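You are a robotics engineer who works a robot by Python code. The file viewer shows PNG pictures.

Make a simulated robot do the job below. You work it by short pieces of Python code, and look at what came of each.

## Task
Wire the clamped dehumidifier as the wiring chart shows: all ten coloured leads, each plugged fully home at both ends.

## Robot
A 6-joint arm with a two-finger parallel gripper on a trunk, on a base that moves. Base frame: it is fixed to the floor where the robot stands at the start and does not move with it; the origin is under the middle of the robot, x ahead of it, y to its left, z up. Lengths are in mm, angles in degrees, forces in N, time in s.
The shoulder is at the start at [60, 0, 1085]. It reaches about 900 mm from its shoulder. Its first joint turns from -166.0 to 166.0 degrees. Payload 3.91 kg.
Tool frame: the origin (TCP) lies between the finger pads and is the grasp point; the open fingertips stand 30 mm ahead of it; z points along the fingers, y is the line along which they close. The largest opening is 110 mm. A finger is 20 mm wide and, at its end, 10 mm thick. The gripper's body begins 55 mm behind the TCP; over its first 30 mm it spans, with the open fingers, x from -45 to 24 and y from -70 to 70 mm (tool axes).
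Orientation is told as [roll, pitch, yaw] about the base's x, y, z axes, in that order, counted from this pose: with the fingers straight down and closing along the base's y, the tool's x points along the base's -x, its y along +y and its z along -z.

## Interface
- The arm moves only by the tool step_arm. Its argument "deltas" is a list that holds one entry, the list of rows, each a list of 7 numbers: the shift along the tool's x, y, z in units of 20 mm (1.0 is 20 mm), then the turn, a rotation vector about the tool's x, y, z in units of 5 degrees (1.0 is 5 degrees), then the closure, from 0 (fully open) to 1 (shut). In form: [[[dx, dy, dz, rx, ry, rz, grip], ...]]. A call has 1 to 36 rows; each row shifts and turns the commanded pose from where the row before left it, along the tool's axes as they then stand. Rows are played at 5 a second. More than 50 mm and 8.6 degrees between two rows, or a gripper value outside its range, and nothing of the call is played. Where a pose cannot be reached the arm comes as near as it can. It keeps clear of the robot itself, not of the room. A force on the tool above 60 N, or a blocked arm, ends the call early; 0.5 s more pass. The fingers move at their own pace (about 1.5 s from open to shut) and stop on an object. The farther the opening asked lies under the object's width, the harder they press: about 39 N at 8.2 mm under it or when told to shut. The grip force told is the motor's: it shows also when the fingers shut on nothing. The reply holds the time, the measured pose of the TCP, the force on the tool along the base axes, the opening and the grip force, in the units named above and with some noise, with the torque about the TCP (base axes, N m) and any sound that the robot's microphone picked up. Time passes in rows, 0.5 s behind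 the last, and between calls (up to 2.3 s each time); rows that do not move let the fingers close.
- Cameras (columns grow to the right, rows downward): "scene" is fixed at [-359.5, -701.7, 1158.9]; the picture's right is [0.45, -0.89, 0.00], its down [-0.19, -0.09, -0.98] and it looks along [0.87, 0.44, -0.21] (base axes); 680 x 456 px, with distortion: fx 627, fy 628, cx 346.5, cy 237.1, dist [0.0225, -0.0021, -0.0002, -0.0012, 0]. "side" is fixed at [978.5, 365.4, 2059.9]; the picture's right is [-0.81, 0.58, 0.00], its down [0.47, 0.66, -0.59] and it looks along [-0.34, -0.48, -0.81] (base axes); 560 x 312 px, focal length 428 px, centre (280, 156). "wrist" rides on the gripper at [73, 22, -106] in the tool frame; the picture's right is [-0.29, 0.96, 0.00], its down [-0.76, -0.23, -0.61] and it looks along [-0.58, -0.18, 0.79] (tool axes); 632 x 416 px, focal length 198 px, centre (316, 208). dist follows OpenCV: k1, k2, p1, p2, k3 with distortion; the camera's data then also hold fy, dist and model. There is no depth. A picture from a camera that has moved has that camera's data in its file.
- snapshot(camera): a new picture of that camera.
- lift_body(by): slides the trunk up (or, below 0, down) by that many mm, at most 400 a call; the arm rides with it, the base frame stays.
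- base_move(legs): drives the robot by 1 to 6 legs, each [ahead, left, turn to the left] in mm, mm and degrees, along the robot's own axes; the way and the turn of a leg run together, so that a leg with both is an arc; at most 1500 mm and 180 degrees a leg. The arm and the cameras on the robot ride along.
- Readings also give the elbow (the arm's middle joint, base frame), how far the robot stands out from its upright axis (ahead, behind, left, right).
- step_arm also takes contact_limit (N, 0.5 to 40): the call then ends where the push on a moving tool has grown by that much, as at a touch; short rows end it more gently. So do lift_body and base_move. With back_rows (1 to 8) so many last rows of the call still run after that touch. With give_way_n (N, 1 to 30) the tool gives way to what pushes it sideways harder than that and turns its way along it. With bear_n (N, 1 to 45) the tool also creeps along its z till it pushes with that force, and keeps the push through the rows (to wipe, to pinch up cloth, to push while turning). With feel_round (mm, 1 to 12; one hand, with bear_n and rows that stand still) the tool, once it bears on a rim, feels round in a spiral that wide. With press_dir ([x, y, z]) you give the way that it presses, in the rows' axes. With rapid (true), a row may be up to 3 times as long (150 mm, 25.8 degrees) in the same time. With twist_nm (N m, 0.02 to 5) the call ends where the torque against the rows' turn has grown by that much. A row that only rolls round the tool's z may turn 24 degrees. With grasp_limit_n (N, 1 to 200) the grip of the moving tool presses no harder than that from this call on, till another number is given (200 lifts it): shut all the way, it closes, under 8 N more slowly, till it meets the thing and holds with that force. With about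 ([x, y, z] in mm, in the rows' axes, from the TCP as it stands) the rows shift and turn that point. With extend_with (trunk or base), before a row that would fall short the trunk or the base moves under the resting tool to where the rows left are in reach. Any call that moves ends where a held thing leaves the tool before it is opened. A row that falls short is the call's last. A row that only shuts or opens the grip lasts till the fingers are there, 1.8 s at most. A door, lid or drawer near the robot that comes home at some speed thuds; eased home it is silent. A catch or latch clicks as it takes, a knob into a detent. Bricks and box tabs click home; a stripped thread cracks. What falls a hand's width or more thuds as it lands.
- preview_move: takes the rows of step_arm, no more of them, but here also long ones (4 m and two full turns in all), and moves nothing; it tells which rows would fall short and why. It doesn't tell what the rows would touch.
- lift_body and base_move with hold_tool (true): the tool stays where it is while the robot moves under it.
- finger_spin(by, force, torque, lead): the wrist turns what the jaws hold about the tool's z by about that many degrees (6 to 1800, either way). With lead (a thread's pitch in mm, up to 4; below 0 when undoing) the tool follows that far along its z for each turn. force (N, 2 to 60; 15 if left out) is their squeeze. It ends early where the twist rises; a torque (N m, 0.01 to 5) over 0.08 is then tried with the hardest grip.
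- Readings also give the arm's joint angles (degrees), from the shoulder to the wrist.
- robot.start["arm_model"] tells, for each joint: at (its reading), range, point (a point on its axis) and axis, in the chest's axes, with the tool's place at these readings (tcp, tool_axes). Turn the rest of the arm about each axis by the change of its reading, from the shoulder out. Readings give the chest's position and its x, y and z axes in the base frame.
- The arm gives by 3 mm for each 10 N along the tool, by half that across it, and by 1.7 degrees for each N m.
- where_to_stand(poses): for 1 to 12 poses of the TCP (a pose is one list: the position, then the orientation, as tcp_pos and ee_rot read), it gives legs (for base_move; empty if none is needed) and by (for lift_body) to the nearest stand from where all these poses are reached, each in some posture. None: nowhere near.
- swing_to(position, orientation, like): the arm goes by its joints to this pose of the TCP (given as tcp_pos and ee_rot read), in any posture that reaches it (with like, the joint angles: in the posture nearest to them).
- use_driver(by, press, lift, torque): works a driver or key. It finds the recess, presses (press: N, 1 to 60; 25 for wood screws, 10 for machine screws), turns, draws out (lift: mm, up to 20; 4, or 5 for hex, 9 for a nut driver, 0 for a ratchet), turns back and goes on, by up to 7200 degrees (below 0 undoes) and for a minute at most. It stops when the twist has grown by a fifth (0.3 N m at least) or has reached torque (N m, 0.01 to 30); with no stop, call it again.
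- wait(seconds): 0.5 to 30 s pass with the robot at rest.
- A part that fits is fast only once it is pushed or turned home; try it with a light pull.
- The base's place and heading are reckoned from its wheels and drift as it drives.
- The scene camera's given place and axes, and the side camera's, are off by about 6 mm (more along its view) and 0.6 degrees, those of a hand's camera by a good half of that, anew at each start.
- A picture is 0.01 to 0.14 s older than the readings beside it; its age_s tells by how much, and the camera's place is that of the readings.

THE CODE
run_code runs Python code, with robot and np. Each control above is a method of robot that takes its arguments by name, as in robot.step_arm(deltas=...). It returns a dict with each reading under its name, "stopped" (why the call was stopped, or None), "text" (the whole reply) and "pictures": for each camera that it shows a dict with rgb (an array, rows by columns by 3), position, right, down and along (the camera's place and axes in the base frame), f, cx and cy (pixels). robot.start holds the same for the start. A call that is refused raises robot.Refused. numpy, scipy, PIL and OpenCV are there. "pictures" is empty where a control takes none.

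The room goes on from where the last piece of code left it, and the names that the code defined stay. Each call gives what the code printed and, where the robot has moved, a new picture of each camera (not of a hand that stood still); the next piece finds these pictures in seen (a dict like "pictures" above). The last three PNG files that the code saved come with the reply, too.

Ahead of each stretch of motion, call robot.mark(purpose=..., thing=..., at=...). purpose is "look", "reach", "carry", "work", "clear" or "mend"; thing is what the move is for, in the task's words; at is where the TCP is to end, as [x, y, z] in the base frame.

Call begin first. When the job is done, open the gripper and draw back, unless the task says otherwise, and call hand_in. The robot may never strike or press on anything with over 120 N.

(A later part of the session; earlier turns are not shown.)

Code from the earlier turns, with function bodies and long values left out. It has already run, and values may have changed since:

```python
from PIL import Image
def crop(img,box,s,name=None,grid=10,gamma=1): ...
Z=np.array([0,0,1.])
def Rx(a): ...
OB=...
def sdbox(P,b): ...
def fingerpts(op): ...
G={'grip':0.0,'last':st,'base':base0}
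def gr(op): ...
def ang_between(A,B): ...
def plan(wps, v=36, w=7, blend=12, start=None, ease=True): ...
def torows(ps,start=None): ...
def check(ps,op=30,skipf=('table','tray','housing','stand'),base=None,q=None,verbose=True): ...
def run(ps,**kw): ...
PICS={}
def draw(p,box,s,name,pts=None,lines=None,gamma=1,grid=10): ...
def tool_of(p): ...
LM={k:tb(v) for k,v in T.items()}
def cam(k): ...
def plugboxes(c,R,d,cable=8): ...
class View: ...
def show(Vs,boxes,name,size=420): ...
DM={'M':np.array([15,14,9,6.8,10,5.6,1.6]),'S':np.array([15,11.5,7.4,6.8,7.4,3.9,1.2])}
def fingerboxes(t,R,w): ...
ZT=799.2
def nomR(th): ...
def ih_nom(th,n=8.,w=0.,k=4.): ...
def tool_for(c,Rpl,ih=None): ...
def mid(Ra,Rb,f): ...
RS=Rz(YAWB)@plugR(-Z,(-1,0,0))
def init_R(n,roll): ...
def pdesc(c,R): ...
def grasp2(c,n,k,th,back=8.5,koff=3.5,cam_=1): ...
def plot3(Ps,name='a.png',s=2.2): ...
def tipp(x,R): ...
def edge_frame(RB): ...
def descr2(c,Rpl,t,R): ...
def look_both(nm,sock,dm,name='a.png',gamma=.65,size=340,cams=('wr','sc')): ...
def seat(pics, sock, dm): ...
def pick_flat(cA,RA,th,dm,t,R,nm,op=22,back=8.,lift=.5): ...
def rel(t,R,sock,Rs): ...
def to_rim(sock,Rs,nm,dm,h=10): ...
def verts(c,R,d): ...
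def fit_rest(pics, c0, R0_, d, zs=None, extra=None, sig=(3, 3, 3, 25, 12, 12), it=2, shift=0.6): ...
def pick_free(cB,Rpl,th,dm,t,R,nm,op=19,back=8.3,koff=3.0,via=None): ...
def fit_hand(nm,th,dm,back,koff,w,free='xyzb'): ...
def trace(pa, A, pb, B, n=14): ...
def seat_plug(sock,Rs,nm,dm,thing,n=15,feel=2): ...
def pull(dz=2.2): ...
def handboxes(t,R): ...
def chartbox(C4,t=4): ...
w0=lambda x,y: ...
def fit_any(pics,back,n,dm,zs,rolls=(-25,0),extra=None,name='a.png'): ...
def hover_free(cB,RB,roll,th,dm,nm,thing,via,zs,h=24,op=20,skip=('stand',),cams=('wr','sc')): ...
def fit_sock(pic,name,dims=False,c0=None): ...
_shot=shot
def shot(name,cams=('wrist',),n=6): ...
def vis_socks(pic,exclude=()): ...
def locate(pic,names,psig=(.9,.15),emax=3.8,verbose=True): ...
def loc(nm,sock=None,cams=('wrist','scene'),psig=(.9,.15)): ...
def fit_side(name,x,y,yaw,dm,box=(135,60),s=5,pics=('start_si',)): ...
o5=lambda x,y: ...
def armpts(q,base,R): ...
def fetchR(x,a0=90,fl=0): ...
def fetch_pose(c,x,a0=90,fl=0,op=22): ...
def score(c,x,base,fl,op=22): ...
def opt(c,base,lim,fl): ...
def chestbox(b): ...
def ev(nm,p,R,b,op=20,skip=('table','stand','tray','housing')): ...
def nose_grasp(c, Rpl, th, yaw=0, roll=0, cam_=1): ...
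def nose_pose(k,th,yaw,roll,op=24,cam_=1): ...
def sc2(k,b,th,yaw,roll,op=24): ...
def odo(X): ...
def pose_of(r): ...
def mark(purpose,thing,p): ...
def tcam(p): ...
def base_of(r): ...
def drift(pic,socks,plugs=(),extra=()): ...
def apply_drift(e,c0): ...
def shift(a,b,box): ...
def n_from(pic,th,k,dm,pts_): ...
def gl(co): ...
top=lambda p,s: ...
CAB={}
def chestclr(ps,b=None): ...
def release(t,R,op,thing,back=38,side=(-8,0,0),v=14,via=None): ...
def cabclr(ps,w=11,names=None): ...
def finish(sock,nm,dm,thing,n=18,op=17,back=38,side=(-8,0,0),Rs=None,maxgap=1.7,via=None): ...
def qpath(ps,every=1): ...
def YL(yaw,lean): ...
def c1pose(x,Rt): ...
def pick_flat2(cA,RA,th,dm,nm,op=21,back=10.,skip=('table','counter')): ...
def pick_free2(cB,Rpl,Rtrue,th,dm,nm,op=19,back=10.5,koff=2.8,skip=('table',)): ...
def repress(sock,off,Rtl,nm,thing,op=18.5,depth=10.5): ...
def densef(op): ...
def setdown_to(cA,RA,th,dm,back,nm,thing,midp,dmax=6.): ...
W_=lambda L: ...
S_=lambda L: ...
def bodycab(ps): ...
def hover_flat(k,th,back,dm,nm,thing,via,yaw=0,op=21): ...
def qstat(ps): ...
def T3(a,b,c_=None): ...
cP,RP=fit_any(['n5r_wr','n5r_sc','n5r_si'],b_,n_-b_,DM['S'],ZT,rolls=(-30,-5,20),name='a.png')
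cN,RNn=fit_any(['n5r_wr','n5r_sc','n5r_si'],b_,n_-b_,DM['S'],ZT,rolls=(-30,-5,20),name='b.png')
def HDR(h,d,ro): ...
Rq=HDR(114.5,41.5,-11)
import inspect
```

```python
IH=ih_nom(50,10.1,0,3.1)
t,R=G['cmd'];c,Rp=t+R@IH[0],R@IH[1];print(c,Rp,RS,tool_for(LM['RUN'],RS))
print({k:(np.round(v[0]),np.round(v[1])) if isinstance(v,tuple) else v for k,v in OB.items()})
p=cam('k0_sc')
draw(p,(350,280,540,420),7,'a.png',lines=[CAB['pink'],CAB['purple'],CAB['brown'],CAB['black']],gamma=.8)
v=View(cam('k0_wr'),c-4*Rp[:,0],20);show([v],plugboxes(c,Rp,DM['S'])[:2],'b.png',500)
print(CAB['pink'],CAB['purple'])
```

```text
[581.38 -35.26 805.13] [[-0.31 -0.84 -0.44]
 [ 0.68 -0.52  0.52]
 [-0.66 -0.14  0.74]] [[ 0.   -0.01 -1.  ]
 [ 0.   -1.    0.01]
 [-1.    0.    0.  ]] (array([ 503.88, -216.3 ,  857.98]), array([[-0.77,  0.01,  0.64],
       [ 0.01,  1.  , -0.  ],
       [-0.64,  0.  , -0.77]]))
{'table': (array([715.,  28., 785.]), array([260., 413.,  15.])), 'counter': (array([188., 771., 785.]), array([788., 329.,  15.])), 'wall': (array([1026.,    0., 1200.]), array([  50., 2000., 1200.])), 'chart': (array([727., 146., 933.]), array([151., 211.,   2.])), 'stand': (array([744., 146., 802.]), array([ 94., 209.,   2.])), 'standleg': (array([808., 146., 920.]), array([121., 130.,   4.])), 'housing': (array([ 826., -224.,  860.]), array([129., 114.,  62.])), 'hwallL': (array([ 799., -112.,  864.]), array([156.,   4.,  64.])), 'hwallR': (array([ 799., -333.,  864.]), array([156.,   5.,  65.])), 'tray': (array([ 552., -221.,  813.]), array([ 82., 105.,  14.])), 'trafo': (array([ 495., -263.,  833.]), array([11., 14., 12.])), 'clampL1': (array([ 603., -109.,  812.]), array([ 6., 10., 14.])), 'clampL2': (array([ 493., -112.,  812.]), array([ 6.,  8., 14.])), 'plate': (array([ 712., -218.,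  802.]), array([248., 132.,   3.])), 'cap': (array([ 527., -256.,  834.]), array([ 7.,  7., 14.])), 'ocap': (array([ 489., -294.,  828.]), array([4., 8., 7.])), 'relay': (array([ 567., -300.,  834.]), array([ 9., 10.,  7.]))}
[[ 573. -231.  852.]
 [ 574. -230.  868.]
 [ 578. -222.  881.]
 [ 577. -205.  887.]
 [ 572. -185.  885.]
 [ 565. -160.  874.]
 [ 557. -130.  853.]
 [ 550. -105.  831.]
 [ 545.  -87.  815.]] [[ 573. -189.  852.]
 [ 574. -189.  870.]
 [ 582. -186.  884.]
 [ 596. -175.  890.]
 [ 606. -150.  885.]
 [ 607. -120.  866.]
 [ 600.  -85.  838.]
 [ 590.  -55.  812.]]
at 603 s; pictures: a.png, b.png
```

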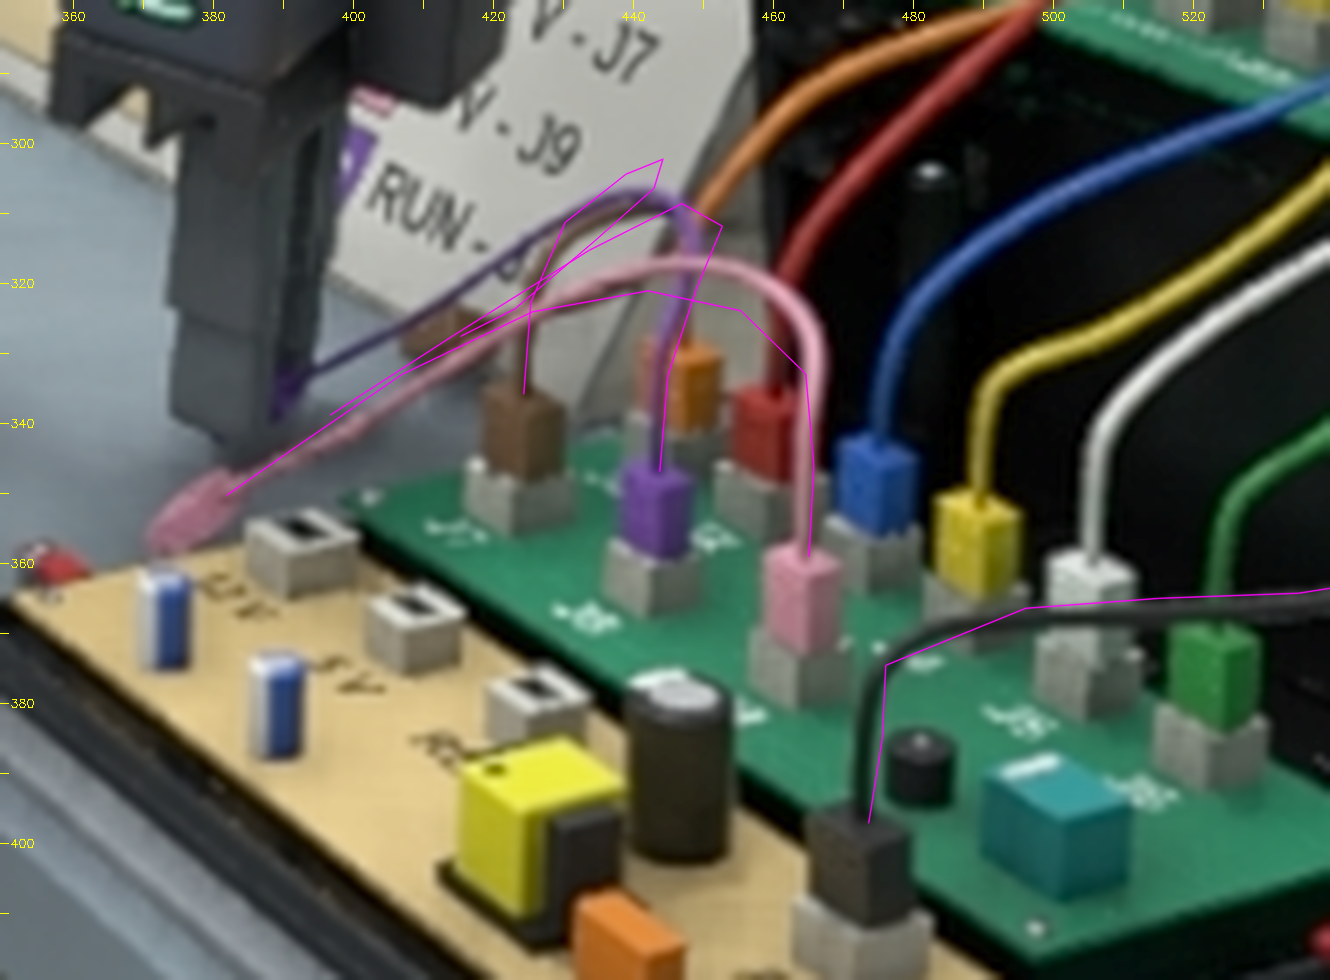

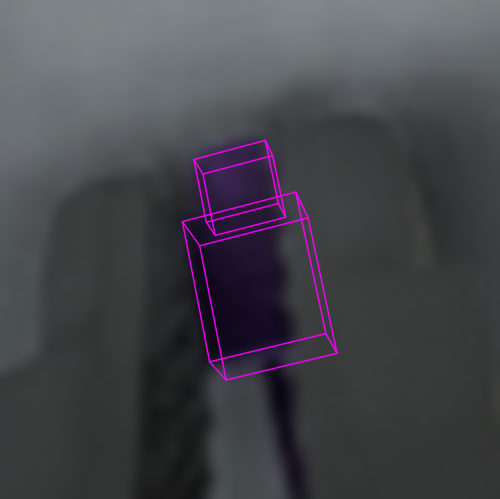

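```python
W=[(c+[-1,-4,28],Rp),((563,-78,880),mid(Rp,RS,.35)),((535,-135,897),mid(Rp,RS,.75)),((521,-195,884),RS),(LM['RUN']+[-2,0,24],RS)]
ps=plan([tool_for(a,b)+(1.0,) for a,b in W],v=24,w=6,blend=14)
ok=check(ps,op=11,skipf=('table',));print(cabclr(ps,11,['pink','brown','black','orange']),qstat(ps))
assert ok
mark('carry','purple lead',tool_for(LM['RUN'],RS)[0]);r=run(ps+[ps[-1]])
t,R=loc('k1','RUN',('wrist','scene','side'));rel(t,R,'RUN',RS);G['cmd']=(t,R);look_both('k1','RUN',DM['S'])
crop(cam('k1_sc')['rgb'],(350,250,540,420),5,'b.png',gamma=.8);
```

```text
rows 17 margin 36 maxjump 15 clear (19.4, 'finger-cap', 16) qend [  82.37   61.63   88.93   65.3    44.39 -135.99]
{'pink': (35.3, 10), 'brown': (41.0, 8), 'black': (70.8, 16), 'orange': (70.7, 7)} (25, 15, array([  82.,   62.,   89.,   65.,   44., -136.]))
t 606.7 tcp [ 501.5  -217.23  882.4 ] err [-0.37 -0.93  0.42] 0.24 F [ 0.41 -0.57 -0.1 ] w 10.7 38.9 stop None ["joints allow a turn about the tool's z of: [300.0, -30.0]"]
pose error [-0.46, 1.47, -1.35, 0.06, -0.0, 0.06] n 6 of 8 res [0.5, 0.1, 0.2, 0.6, 0.6, 0.3]
RUN plug - socket [-1.2, -0.79, 23.76] [ 0.18 -0.16 -0.06]
at 607 s; pictures: scene, wrist, side, a.png, b.png
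```

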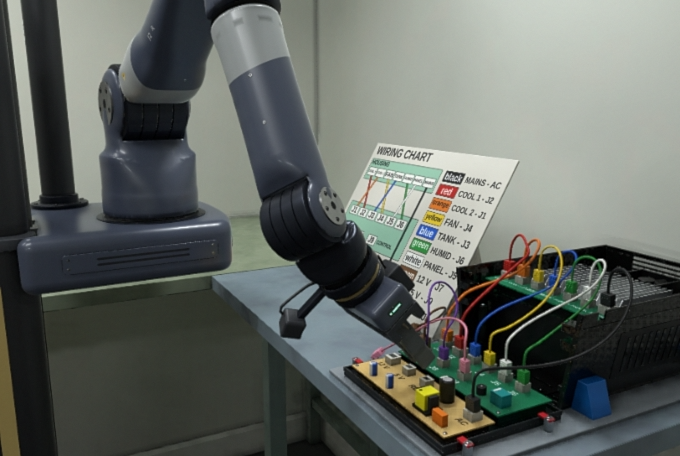

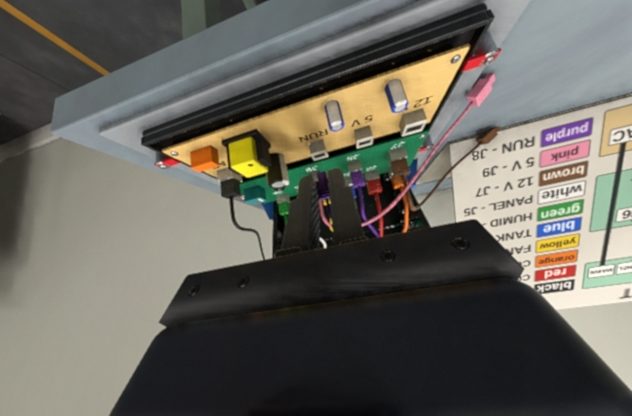

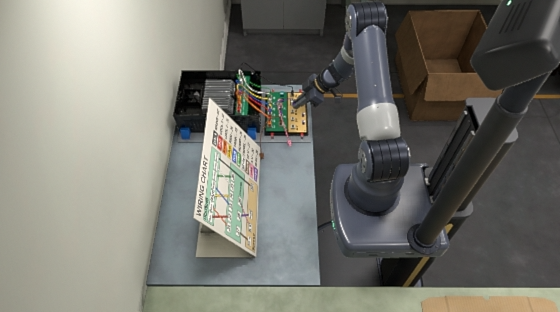

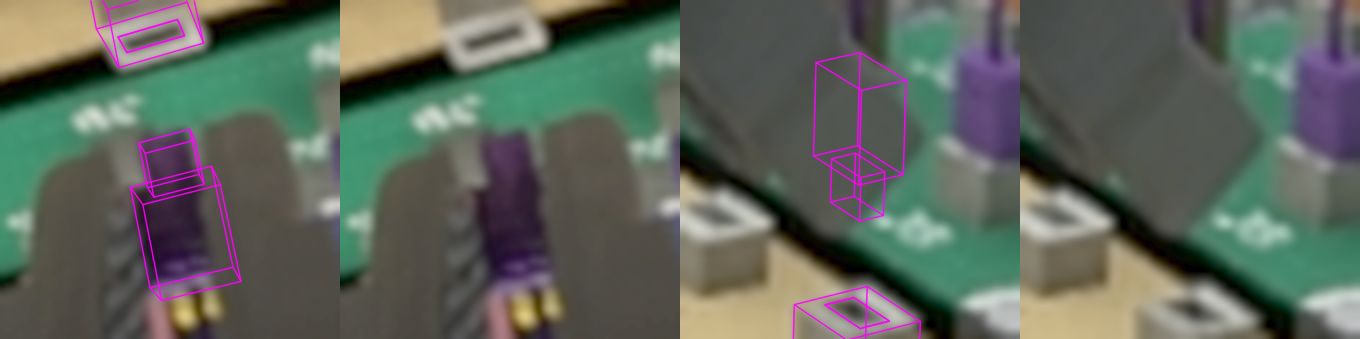

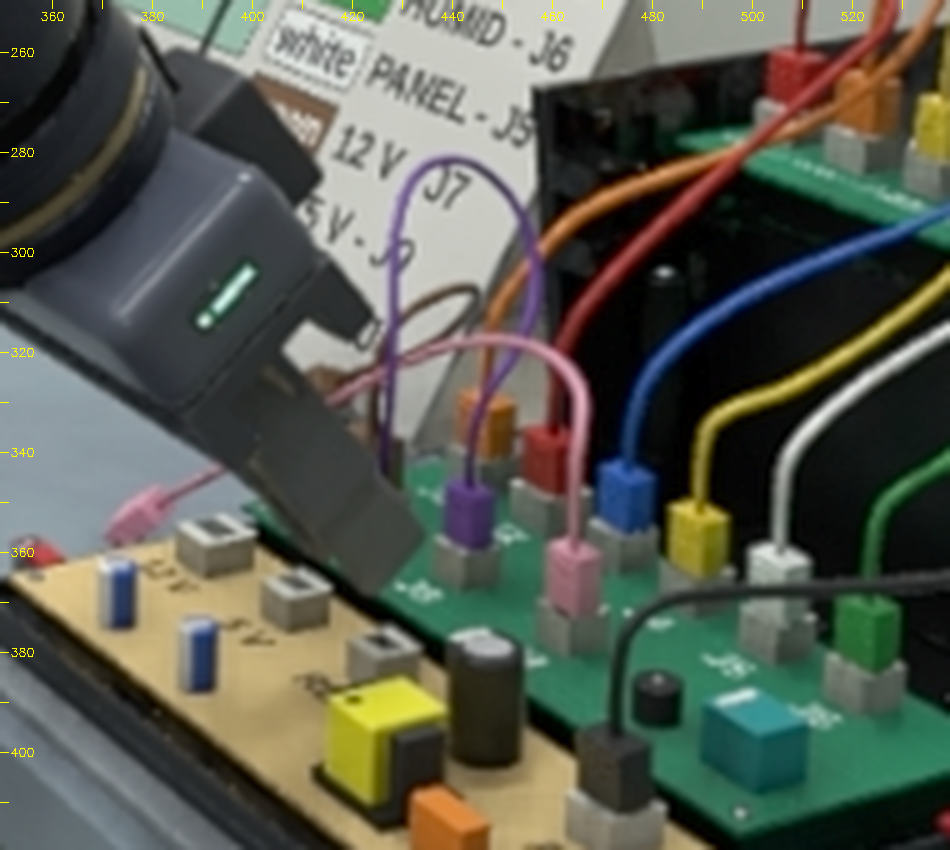

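```python
r=to_rim('RUN',RS,'k2',DM['S'],h=10)
```

```text
t 607.8 tcp [ 502.94 -216.32  869.6 ] err [-0.93 -0.02  1.62] 0.26 F [-0.72 -0.02 -0.1 ] w 10.7 39.0 stop None ["joints allow a turn about the tool's z of: [310.0, -30.0]"]
pose error [-0.13, 0.21, -0.23, -0.01, 0.02, -0.01] n 5 of 6 res [1.0, 0.1, 0.6, 0.1, 0.0]
RUN plug - socket [-2.18, 0.62, 10.23] [ 0.17 -0.25 -0.12]
at 608 s; pictures: scene, wrist, side, a.png
```

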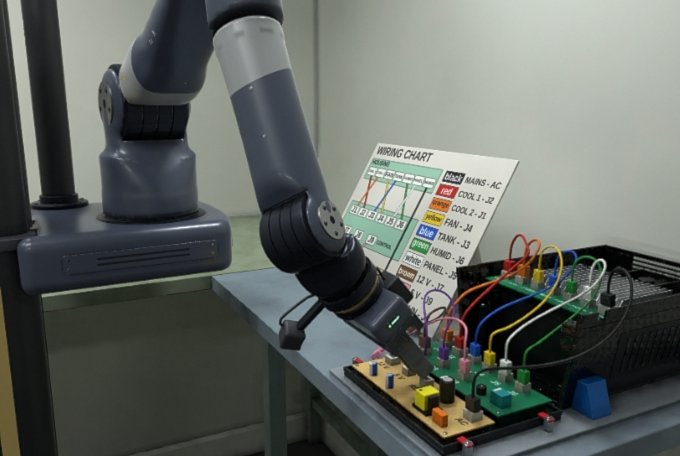

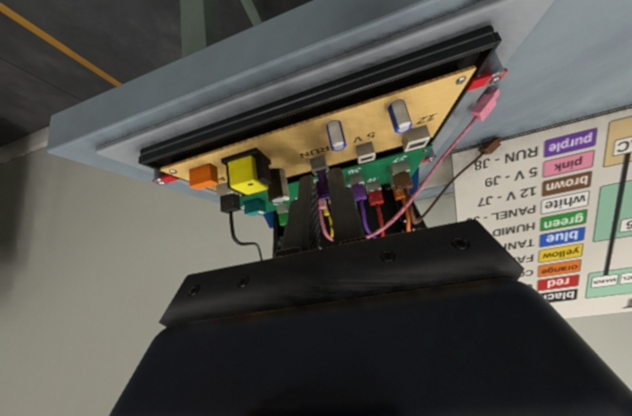

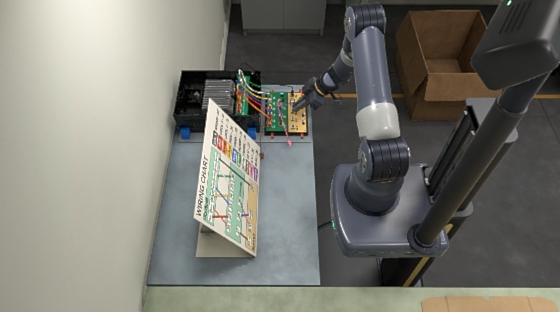

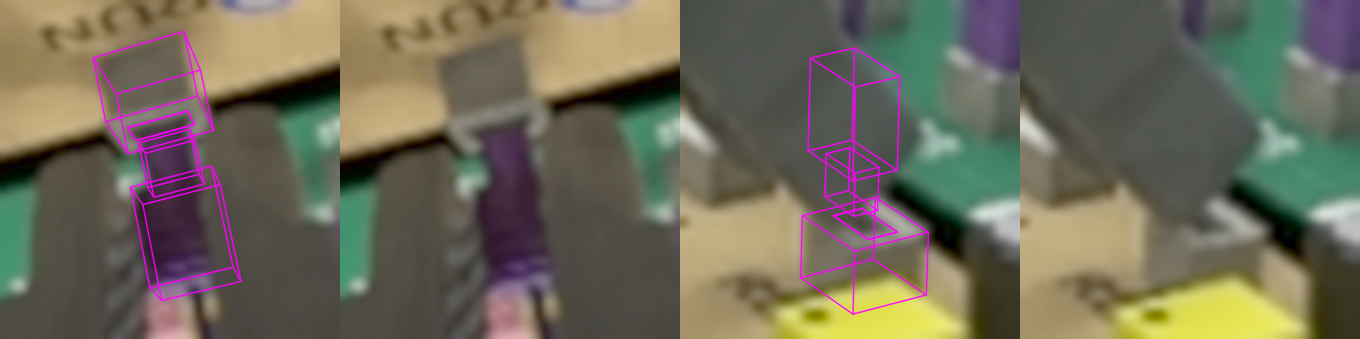

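```python
ds=[]
for nm in ('k2b','k2c','k2d'):
    t,R=loc(nm,'RUN');ds.append((t,R));rel(t,R,'RUN',RS);print('reading',tool_of(PICS[nm+'_wr'])[0],vis_socks(nm+'_wr',('RUN',)))
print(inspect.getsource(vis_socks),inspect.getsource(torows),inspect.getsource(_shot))
```

```text
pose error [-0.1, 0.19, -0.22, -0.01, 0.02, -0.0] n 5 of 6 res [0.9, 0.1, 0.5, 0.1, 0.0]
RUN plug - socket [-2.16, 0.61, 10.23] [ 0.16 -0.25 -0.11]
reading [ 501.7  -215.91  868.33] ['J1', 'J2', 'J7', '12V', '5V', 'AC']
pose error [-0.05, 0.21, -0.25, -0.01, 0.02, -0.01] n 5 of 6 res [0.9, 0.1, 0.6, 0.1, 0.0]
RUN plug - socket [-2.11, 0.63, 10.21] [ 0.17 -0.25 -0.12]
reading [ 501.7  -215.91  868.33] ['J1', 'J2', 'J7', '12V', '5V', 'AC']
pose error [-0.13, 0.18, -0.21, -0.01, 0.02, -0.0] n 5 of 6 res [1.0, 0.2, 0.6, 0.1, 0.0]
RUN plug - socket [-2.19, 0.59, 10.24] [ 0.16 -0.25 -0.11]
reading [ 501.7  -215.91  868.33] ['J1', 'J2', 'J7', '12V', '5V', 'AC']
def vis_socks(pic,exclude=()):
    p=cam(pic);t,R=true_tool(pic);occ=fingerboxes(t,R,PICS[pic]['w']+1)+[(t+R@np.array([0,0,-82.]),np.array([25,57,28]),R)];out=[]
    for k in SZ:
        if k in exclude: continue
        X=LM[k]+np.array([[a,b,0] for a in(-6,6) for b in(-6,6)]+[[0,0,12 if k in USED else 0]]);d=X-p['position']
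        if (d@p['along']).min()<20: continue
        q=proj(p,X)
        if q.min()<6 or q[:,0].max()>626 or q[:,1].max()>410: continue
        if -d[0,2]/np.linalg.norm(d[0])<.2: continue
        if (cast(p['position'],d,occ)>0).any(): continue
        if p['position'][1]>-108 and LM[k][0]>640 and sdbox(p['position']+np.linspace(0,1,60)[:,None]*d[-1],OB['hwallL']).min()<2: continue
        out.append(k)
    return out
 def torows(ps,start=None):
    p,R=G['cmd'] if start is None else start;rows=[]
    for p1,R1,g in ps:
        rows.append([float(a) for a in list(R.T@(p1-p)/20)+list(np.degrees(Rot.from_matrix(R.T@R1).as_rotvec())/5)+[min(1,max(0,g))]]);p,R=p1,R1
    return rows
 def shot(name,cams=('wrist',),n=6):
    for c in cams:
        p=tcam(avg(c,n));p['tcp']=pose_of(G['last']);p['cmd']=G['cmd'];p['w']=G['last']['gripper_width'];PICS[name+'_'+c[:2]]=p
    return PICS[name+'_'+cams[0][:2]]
at 608 s; pictures: none, as the robot has not moved
```

```python
G['cmd']=ds[1]
ok=finish('RUN','k3',DM['S'],'purple lead',n=18,op=17,back=40,side=(-10,0,0));print(ok)
crop(cam(('k3r' if 'k3r_sc' in PICS else 'k3')+'_sc')['rgb'],(350,260,520,420),6,'c.png',gamma=.8);
```

```text
t 609.2 tcp [ 506.13 -216.13  863.9 ] err [ 2.25  0.17 -0.08] 0.55 F [2.15 0.43 1.6 ] w 10.7 38.7 stop None ["joints allow a turn about the tool's z of: [310.0, -30.0]"]
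t 612.5 tcp [ 505.75 -217.14  857.7 ] err [ 1.87 -0.84 -6.28] 1.87 F [0.36 2.59 2.5 ] w 10.7 39.1 stop stopped in row 3: it sank and bears again, or is held from two sides; the commanded pose is now the measured one ['mean force: [1.6, 0.1, 8.2]', "joints allow a turn about the tool's z of: [310.0, -30.0]", 'the tool went since the first touch: [-1.1, -0.1, -5.6]', 'heard: snap', 'stopped in row 3: it sank and bears again, or is held from two sides; the commanded pose is now the measured one']
pose error [-0.59, 0.6, -0.29, 0.02, -0.02, 0.04] n 2 of 4 res [0.5, 0.3]
RUN plug - socket [1.99, -0.35, -0.21] [-0.13 -1.86  0.61]
t 613.8 tcp [ 506.03 -217.19  857.9 ] err [ 1.01 -0.34 -1.28] 0.68 F [-2.35  3.12 -4.  ] w 10.7 39.4 stop None ['mean force: [-0.15, 3.46, -3.27]', "joints allow a turn about the tool's z of: [310.0, -30.0]"]
pull force [-0.15, 3.46, -3.27]
t 615.3 tcp [ 507.07 -217.79  856.9 ] err [ 2.06 -0.94 -0.68] 0.51 F [ 0.22 -0.83  0.4 ] w 16.9 0.1 stop None ["joints allow a turn about the tool's z of: [310.0, -30.0]"]
t 617.7 tcp [ 470.34 -217.18  887.2 ] err [ 2.02 -0.29 -0.17] 0.51 F [0.49 1.21 1.4 ] w 16.9 0.0 stop None ["joints allow a turn about the tool's z of: [310.0, -30.0]"]
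pose error [-0.61, 0.05, -0.71, -0.03, -0.0, 0.01] n 10 of 10 res [0.6, 0.4, 0.2, 0.4, 0.1, 0.3, 0.2, 0.1, 0.7, 0.7]
seat -0.25 -0.25
True
at 618 s; pictures: scene, wrist, side, b.png, c.png
```

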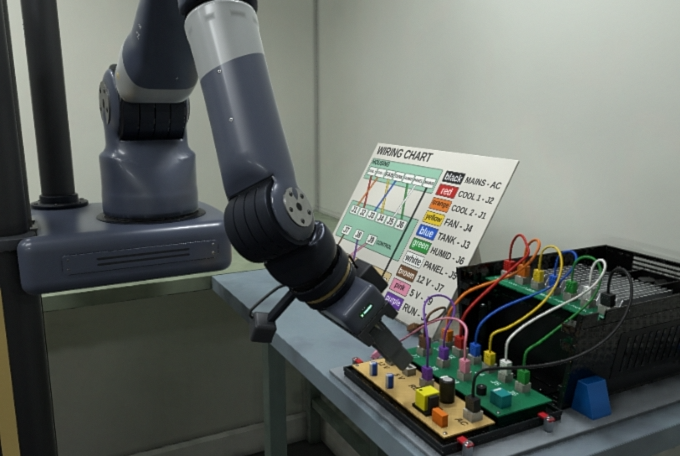

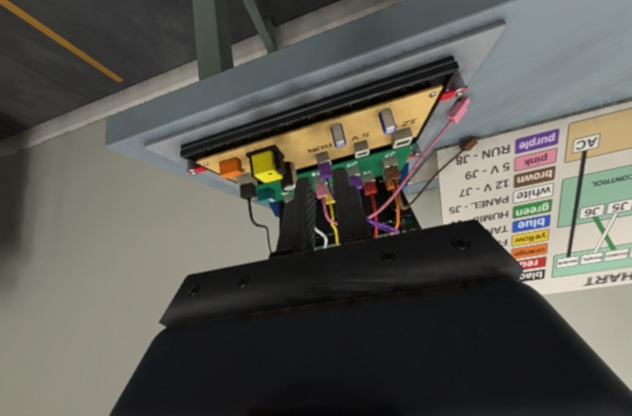

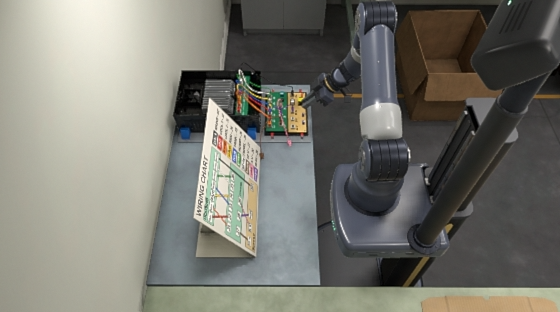

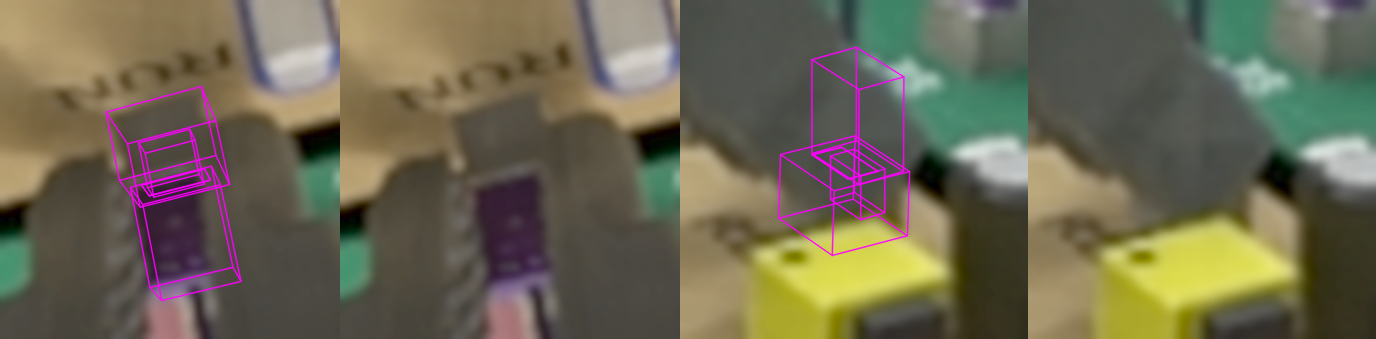

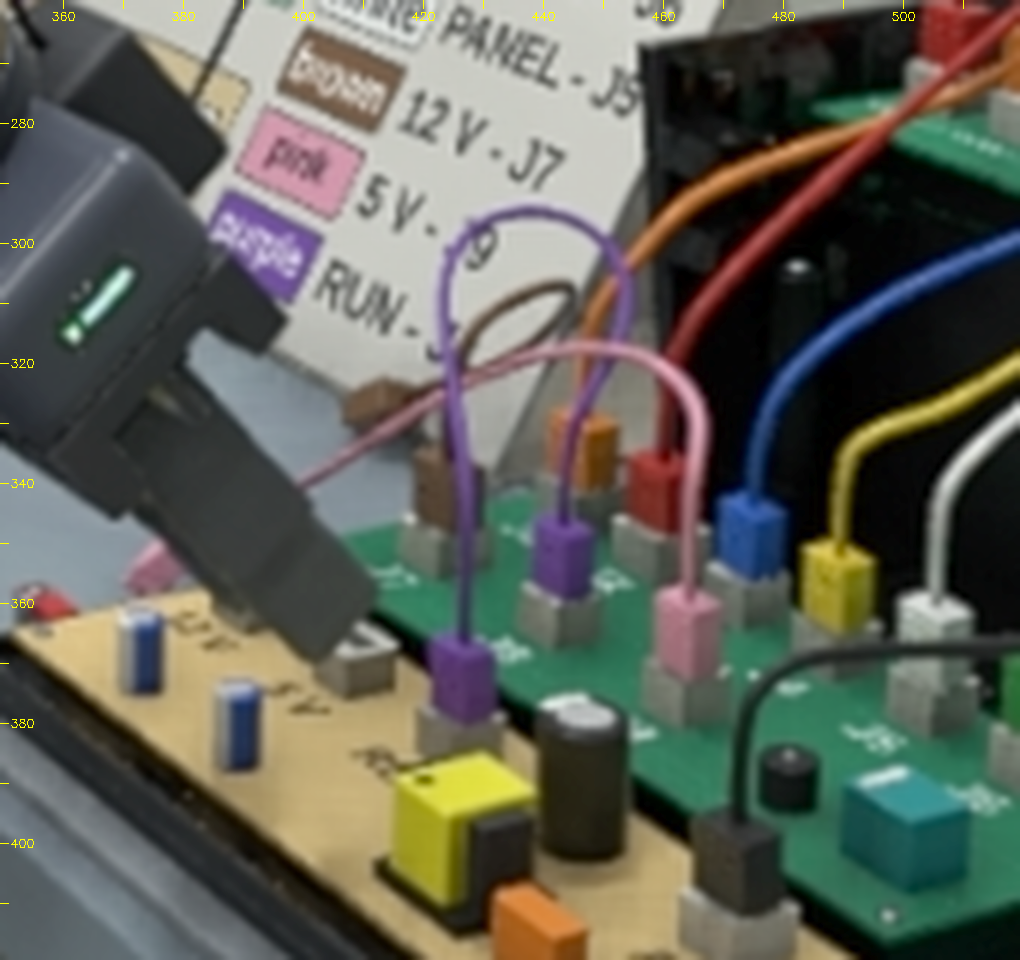

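```python
crop(cam('k3r_wr')['rgb'],(290,80,500,250),6,'a.png',gamma=.7)
crop(cam('k3r_si')['rgb'],(250,85,320,165),12,'b.png',gamma=.7)
pdesc(cN,RNn)
c_,R_,e,Vs,B=fit_rest(['k3r_wr','k2_wr','k1_wr','k1_sc','k0_wr'],cN,RNn,DM['S'],None,None,sig=(2,2,2,12,8,8));pdesc(c_,R_);print(e);show(Vs,B[:2],'c.png',260);
```

```text
shoulder [540.5, -75.43, 805.49] heading 108.1 dip 37.9 roll -20.6 k [-0.51, 0.44, 0.74]
shoulder [539.27, -76.39, 805.97] heading 109.5 dip 38.9 roll -18.7 k [-0.5, 0.45, 0.74]
1.9643749690145635
at 618 s; pictures: a.png, b.png, c.png
```

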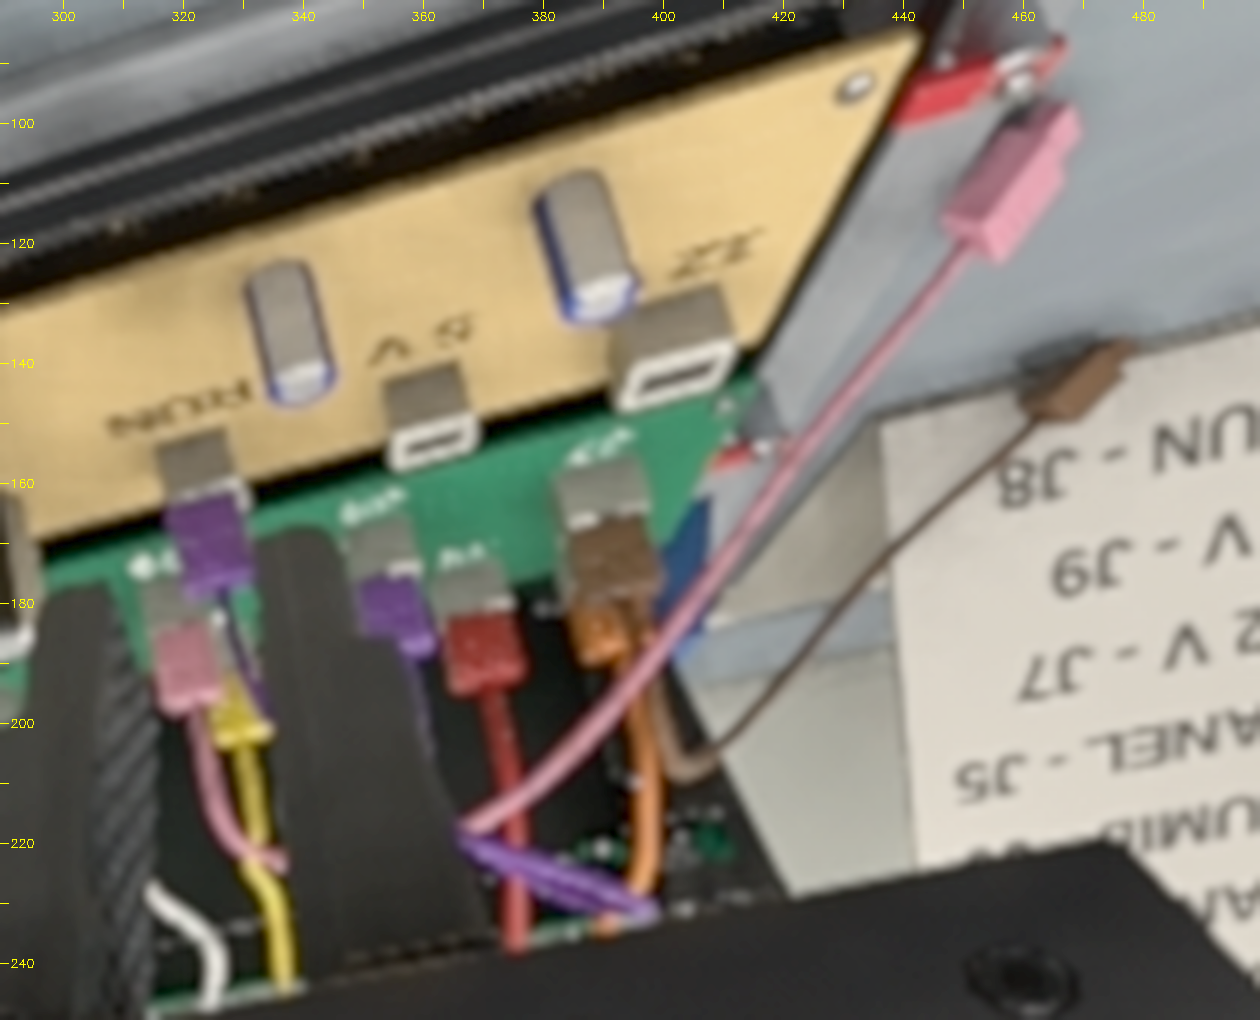

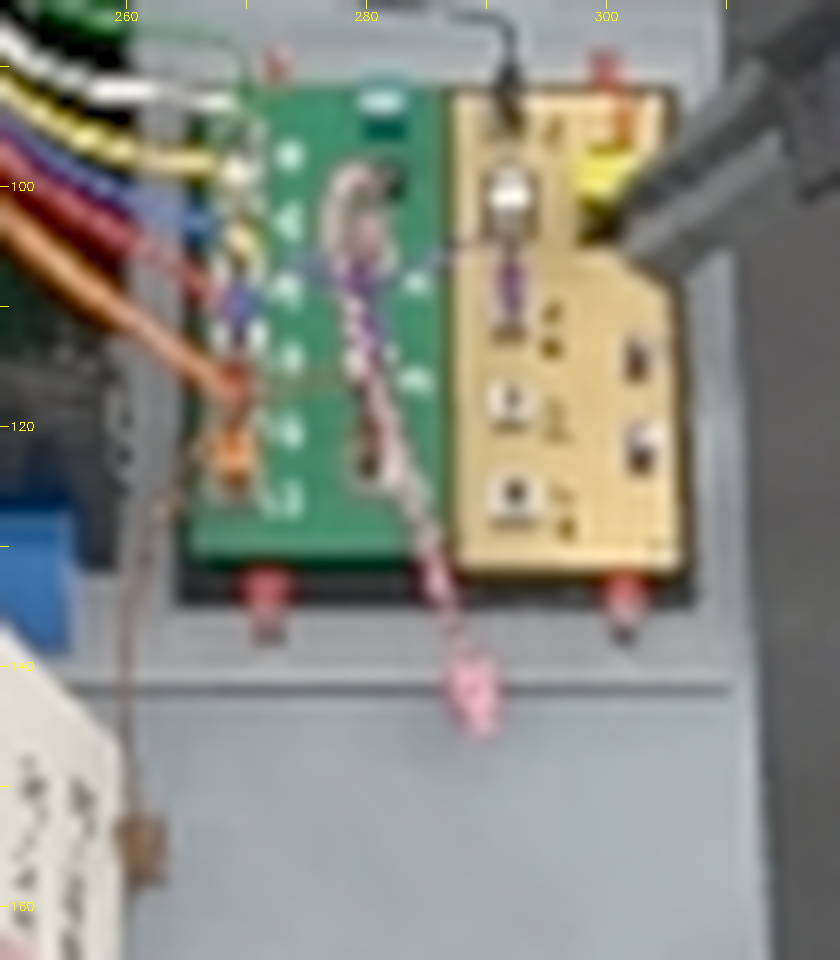

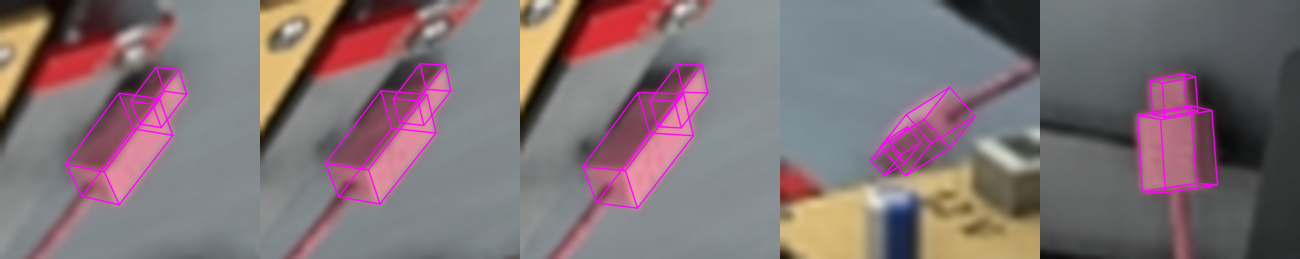

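```python
cN,RNn=c_,R_
sc,wr=cam('k3r_sc'),cam('k3r_wr')
P,L=trace(sc,[(427,366),(426,340),(424,318),(424,304),(429,297),(438,294.5),(448,298),(454,308),(452,318),(446,330),(443.5,345)],wr,[(326,178),(334,199),(348,211),(366,220),(385,228),(398,231),(386,226),(368,218),(361,205),(358,188)],14);print(P.round(0),L)
P2,L2=trace(sc,[(464,358),(465,345),(465.5,332),(461,322),(448,317),(430,322),(412,333),(398,341),(382,350)],wr,[(322,198),(325,213),(330,221),(340,225),(365,219),(388,202),(410,171),(430,146),(451,120)],12);print(P2.round(0),L2)
for th in (50,55):
  for ro in (0,6,10,15):
    for back,koff in((10,2.8),(10,2.2),(9.5,2.2)):
        Rq=RNn@Rx(ro);pg,Rg=grasp2(cN,Rq[:,0],Rq[:,2],th,back,koff)
        o=[]
        for w in(18,11):
            F=fingerpts(w)@Rg.T+pg;o+=[sdbox(F,OB['plate']).min(),F[:,2].min()-ZT]
        print(th,ro,back,koff,np.round(o,1),Rg[:,2])
```

```text
[[ 527. -218.  849.]
 [ 527. -216.  864.]
 [ 531. -209.  878.]
 [ 537. -198.  888.]
 [ 543. -186.  897.]
 [ 551. -175.  904.]
 [ 563. -164.  908.]
 [ 577. -158.  910.]
 [ 592. -157.  907.]
 [ 599. -167.  900.]
 [ 594. -180.  892.]
 [ 584. -186.  882.]
 [ 574. -189.  870.]
 [ 574. -188.  854.]] 206.82510343791873
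[[ 571. -232.  856.]
 [ 572. -231.  874.]
 [ 577. -222.  888.]
 [ 581. -204.  892.]
 [ 582. -186.  888.]
 [ 579. -169.  882.]
 [ 575. -154.  872.]
 [ 569. -140.  860.]
 [ 562. -128.  848.]
 [ 555. -115.  838.]
 [ 551. -100.  827.]
 [ 547.  -86.  815.]] 204.28285572599228
50 0 10 2.8 [1.1 6.2 2.  7.1] [ 0.12  0.27 -0.95]
50 0 10 2.2 [1.6 6.7 2.5 7.6] [ 0.12  0.27 -0.95]
50 0 9.5 2.2 [1.3 6.4 2.1 7.2] [ 0.12  0.27 -0.95]
50 6 10 2.8 [2.6 7.7 3.2 8.3] [ 0.07  0.24 -0.97]
50 6 10 2.2 [3.  8.1 3.6 8.7] [ 0.07  0.24 -0.97]
50 6 9.5 2.2 [2.7 7.8 3.3 8.4] [ 0.07  0.24 -0.97]
50 10 10 2.8 [3.6 8.7 4.  9.1] [ 0.03  0.22 -0.98]
50 10 10 2.2 [4.  9.1 4.4 9.5] [ 0.03  0.22 -0.98]
50 10 9.5 2.2 [3.7 8.8 4.1 9.2] [ 0.03  0.22 -0.98]
50 15 10 2.8 [ 4.8  9.9  5.  10.1] [-0.03  0.2  -0.98]
50 15 10 2.2 [ 5.3 10.4  5.5 10.6] [-0.03  0.2  -0.98]
50 15 9.5 2.2 [ 5.  10.1  5.1 10.2] [-0.03  0.2  -0.98]
55 0 10 2.8 [1.1 6.2 2.  7.1] [ 0.07  0.34 -0.94]
55 0 10 2.2 [1.6 6.7 2.5 7.6] [ 0.07  0.34 -0.94]
55 0 9.5 2.2 [1.3 6.4 2.1 7.2] [ 0.07  0.34 -0.94]
55 6 10 2.8 [2.6 7.7 3.2 8.3] [ 0.02  0.31 -0.95]
55 6 10 2.2 [3.  8.1 3.6 8.7] [ 0.02  0.31 -0.95]
55 6 9.5 2.2 [2.7 7.8 3.3 8.4] [ 0.02  0.31 -0.95]
55 10 10 2.8 [3.6 8.7 4.  9.1] [-0.01  0.29 -0.96]
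55 10 10 2.2 [4.  9.1 4.4 9.5] [-0.01  0.29 -0.96]
55 10 9.5 2.2 [3.7 8.8 4.1 9.2] [-0.01  0.29 -0.96]
55 15 10 2.8 [ 4.8  9.9  5.  10.1] [-0.06  0.27 -0.96]
55 15 10 2.2 [ 5.3 10.4  5.5 10.6] [-0.06  0.27 -0.96]
55 15 9.5 2.2 [ 5.  10.1  5.1 10.2] [-0.06  0.27 -0.96]
at 618 s; pictures: none, as the robot has not moved
```

```python
CAB['purple']=P;CAB['pink']=P2
Rq=RNn@Rx(6);pg,Rg=grasp2(cN,Rq[:,0],Rq[:,2],50,10,2.8);t,R=G['cmd'];op=19
via=[((478,-150,895),.45),((515,-95,885),.88)]
wps=[(np.array(x,float),mid(R,Rg,f),gr(op)) for x,f in via]+[(pg+24*(.6*Z-.5*Rg[:,2]),Rg,gr(op))]
ps=plan(wps,v=26,w=7,blend=15);print(pg,check(ps,op=op),qstat(ps),cabclr(ps,op,['pink','purple','brown']))
print(bodycab(ps+[(pg,Rg,gr(op))]))
```

```text
rows 13 margin 36 maxjump 20 clear (21.9, 'finger-trafo', 0) qend [ 59.7   77.2   77.07  17.24  37.01 -12.39]
[536.25 -83.72 840.97] True (24, 20, array([ 60.,  77.,  77.,  17.,  37., -12.])) {'pink': (20.0, 12), 'purple': (31.7, 1), 'brown': (60.2, 12)}
(np.float64(23.4), 13)
at 618 s; pictures: none, as the robot has not moved
```

```python
c_,R_=hover_free(cN,RNn,6,50,DM['S'],'n1','pink lead',via,None,h=24,op=19,skip=())
```

```text
rows 13 margin 36 maxjump 20 clear (19.3, 'finger-tray', 11) qend [ 59.67  77.31  77.37  17.42  36.6  -12.57]
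t 620.8 tcp [535.41 -84.29 865.6 ] err [ 0.3   1.14 -0.18] 0.41 F [-0.45  0.29  1.1 ] w 17.8 0.1 stop None ["joints allow a turn about the tool's z of: [180.0, -160.0]"]
shoulder [539.99, -74.94, 804.07] heading 112.8 dip 41.3 roll -25.1 k [-0.62, 0.39, 0.68]
1.84
at 621 s; pictures: scene, wrist, side, a.png
```

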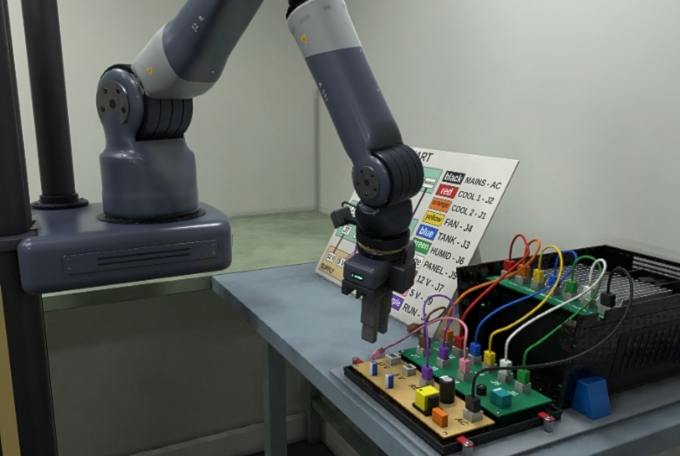

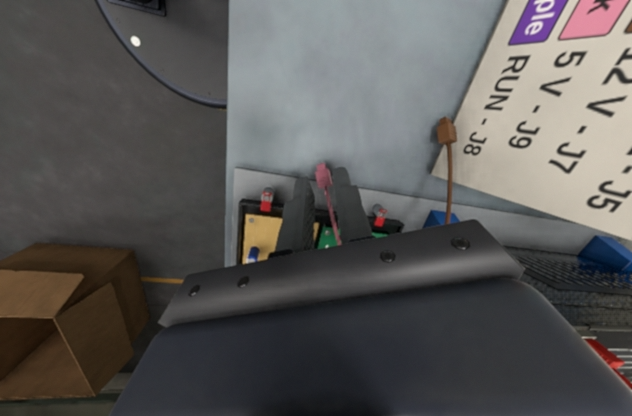

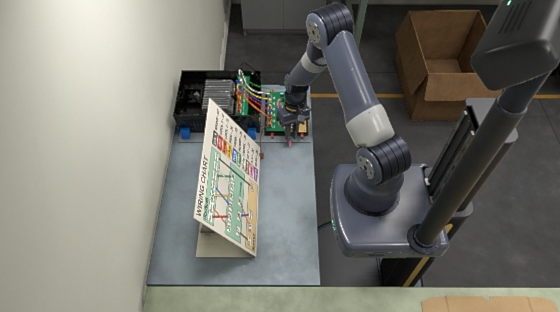

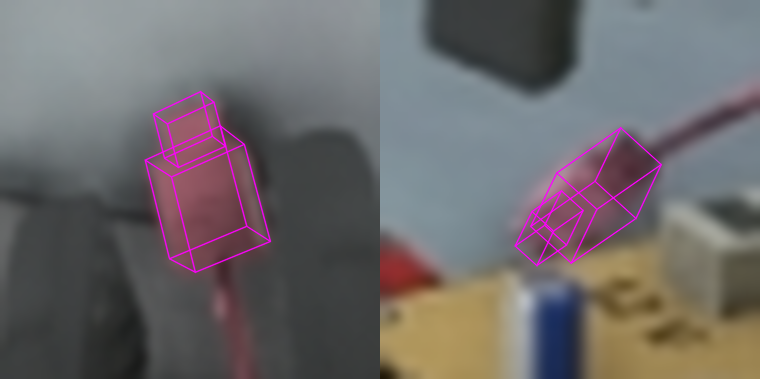

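```python
t,R=G['cmd']
c2_,R2_,e,Vs,B=fit_rest(['n1_wr','n1_sc','k3r_wr','k2_wr'],(c_+cN)/2,RNn,DM['S'],ZT,fingerboxes(t,R,19),sig=(2,2,2,12,8,8));pdesc(c2_,R2_);print(e,verts(c2_,R2_,DM['S'])[:,2].min());show(Vs,B[:2],'a.png',330)
for ro in(6,9,12):
    Rq=R2_@Rx(ro);pg,Rg=grasp2(c2_,Rq[:,0],Rq[:,2],50,10,2.8)
    F=fingerpts(18)@Rg.T+pg;print(ro,pg,sdbox(F,OB['plate']).min(),ang_between(R,Rg))
```

```text
shoulder [540.31, -75.14, 805.83] heading 111.2 dip 38.9 roll -18.3 k [-0.51, 0.44, 0.74]
2.016964621399919 799.106332479077
6 [537.65 -82.45 840.87] 2.540874350185618 1.477474680955127
9 [538.76 -81.86 841.05] 3.2802277476758945 2.7172948672589
12 [539.88 -81.31 841.18] 4.03199265207877 5.530247454707759
at 621 s; pictures: a.png
```

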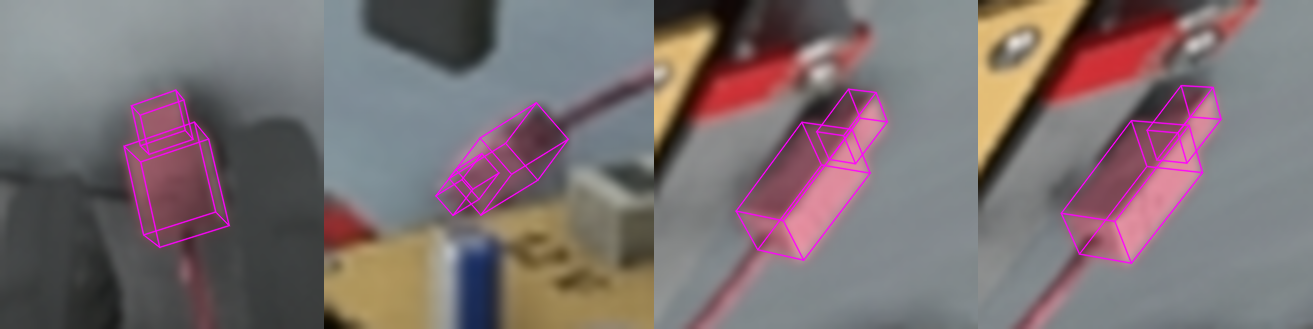

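```python
cN,RNn=c2_,R2_
IH=pick_free2(cN,RNn@Rx(6),RNn,50,DM['S'],'n2',op=19,back=10.2,koff=2.9,skip=('table',))
print(nomR(50).T@(IH[0]-[-10,0,30]))
```

```text
rows 7 margin 37 maxjump 22 clear (1.9, 'arm-tray', 6) qend [ 58.88  80.99  75.57  17.42  34.83 -13.41]
t 622.5 tcp [538.88 -82.79 841.7 ] err [ 1.13 -0.14  0.78] 0.11 F [-0.23 -0.53 -0.3 ] w 17.8 0.0 stop None ["joints allow a turn about the tool's z of: [180.0, -160.0]"]
by the pose: theta 50.0 shoulder from C1 [10.56, 0.42, 2.66] y in plug axes [0.0, -0.994, -0.105]
open fit 2.05 theta 50.0 shoulder from C1 [9.61, 0.27, 4.23] y in plug axes [0.0, -0.994, -0.105]
t 623.3 tcp [537.24 -82.73 841.2 ] err [-0.51 -0.09  0.28] 0.11 F [-0.38 -0.15  0.3 ] w 10.8 39.7 stop None ['mean force: [-0.21, -0.02, -0.05]', "joints allow a turn about the tool's z of: [180.0, -160.0]"]
[9.61 0.   4.24]
at 623 s; pictures: scene, wrist, side, a.png
```

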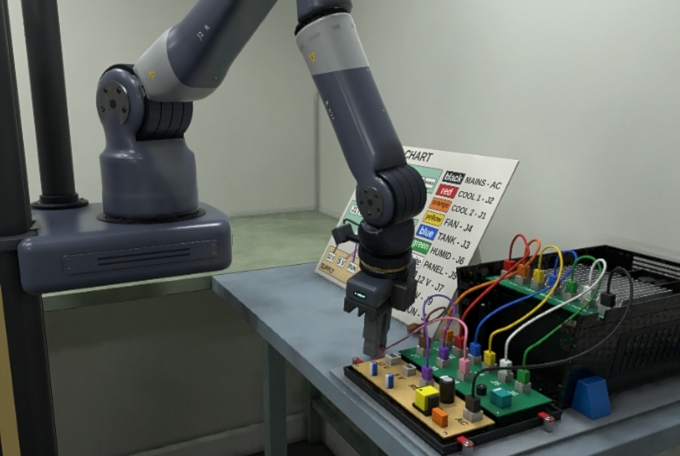

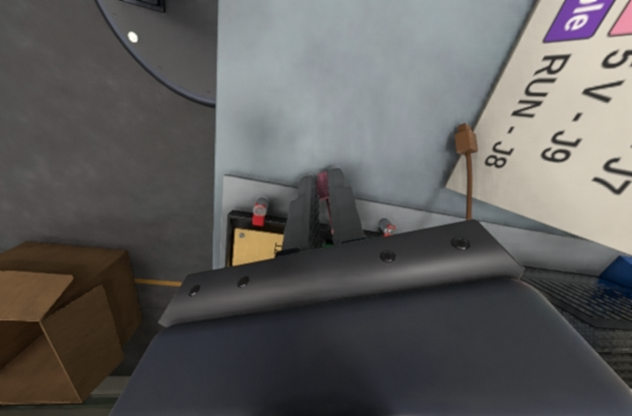

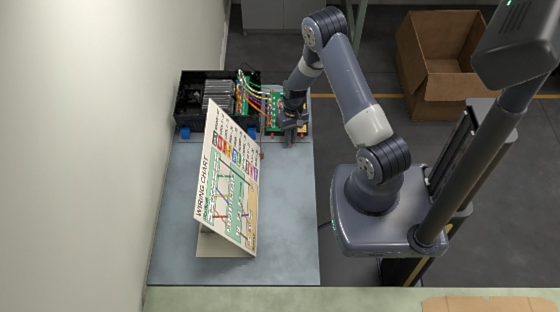

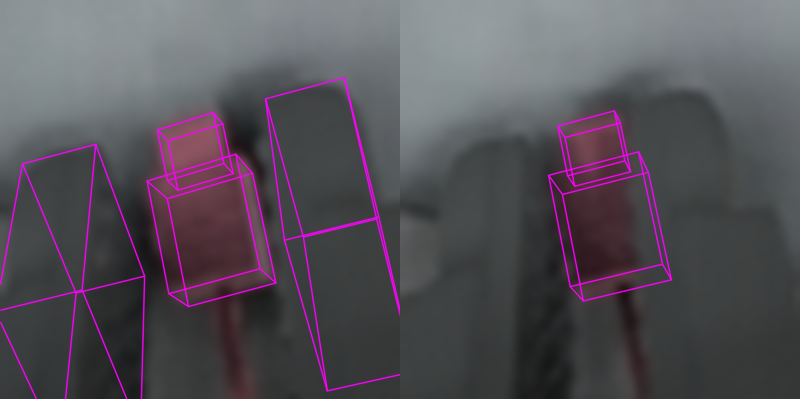

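```python
IH=ih_nom(50,10.0,0,3.4)
t,R=G['cmd'];c,Rp=t+R@IH[0],R@IH[1]
W=[(c+[-2,-1,30],Rp),((522,-108,858),mid(Rp,RS,.45)),((517,-150,862),mid(Rp,RS,.88)),(LM['5V']+[-2,0,22],RS)]
ps=plan([tool_for(a,b)+(1.0,) for a,b in W],v=22,w=6,blend=14)
ok=check(ps[1:],op=11,skipf=('table','plate'));print(cabclr(ps,11,['purple','brown','black']),qstat(ps),bodycab(ps))
assert ok
mark('carry','pink lead',tool_for(LM['5V'],RS)[0]);r=run(ps+[ps[-1]])
t,R=loc('n3','5V',('wrist','scene','side'));rel(t,R,'5V',RS);G['cmd']=(t,R);look_both('n3','5V',DM['S'])
crop(cam('n3_sc')['rgb'],(350,250,540,420),5,'b.png',gamma=.8);
```

```text
rows 15 margin 23 maxjump 18 clear (21.5, 'finger-tray', 2) qend [  81.52   80.89   78.94   75.45   40.92 -148.72]
{'purple': (18.1, 15), 'brown': (46.8, 14), 'black': (106.7, 15)} (20, 20, array([  82.,   81.,   79.,   75.,   41., -149.])) (np.float64(24.9), 0)
t 627.0 tcp [ 501.58 -178.54  879.2 ] err [-0.87 -0.07 -0.67] 0.43 F [0.36 0.01 0.1 ] w 10.8 39.0 stop None ["joints allow a turn about the tool's z of: [310.0, -30.0]"]
pose error [-0.46, -0.79, -0.18, 0.01, 0.01, 0.01] n 7 of 8 res [2.1, 0.2, 0.3, 0.6, 0.8, 0.2, 0.2]
5V plug - socket [-2.94, -0.15, 20.24] [-0.01 -0.33 -0.41]
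at 627 s; pictures: scene, wrist, side, a.png, b.png
```

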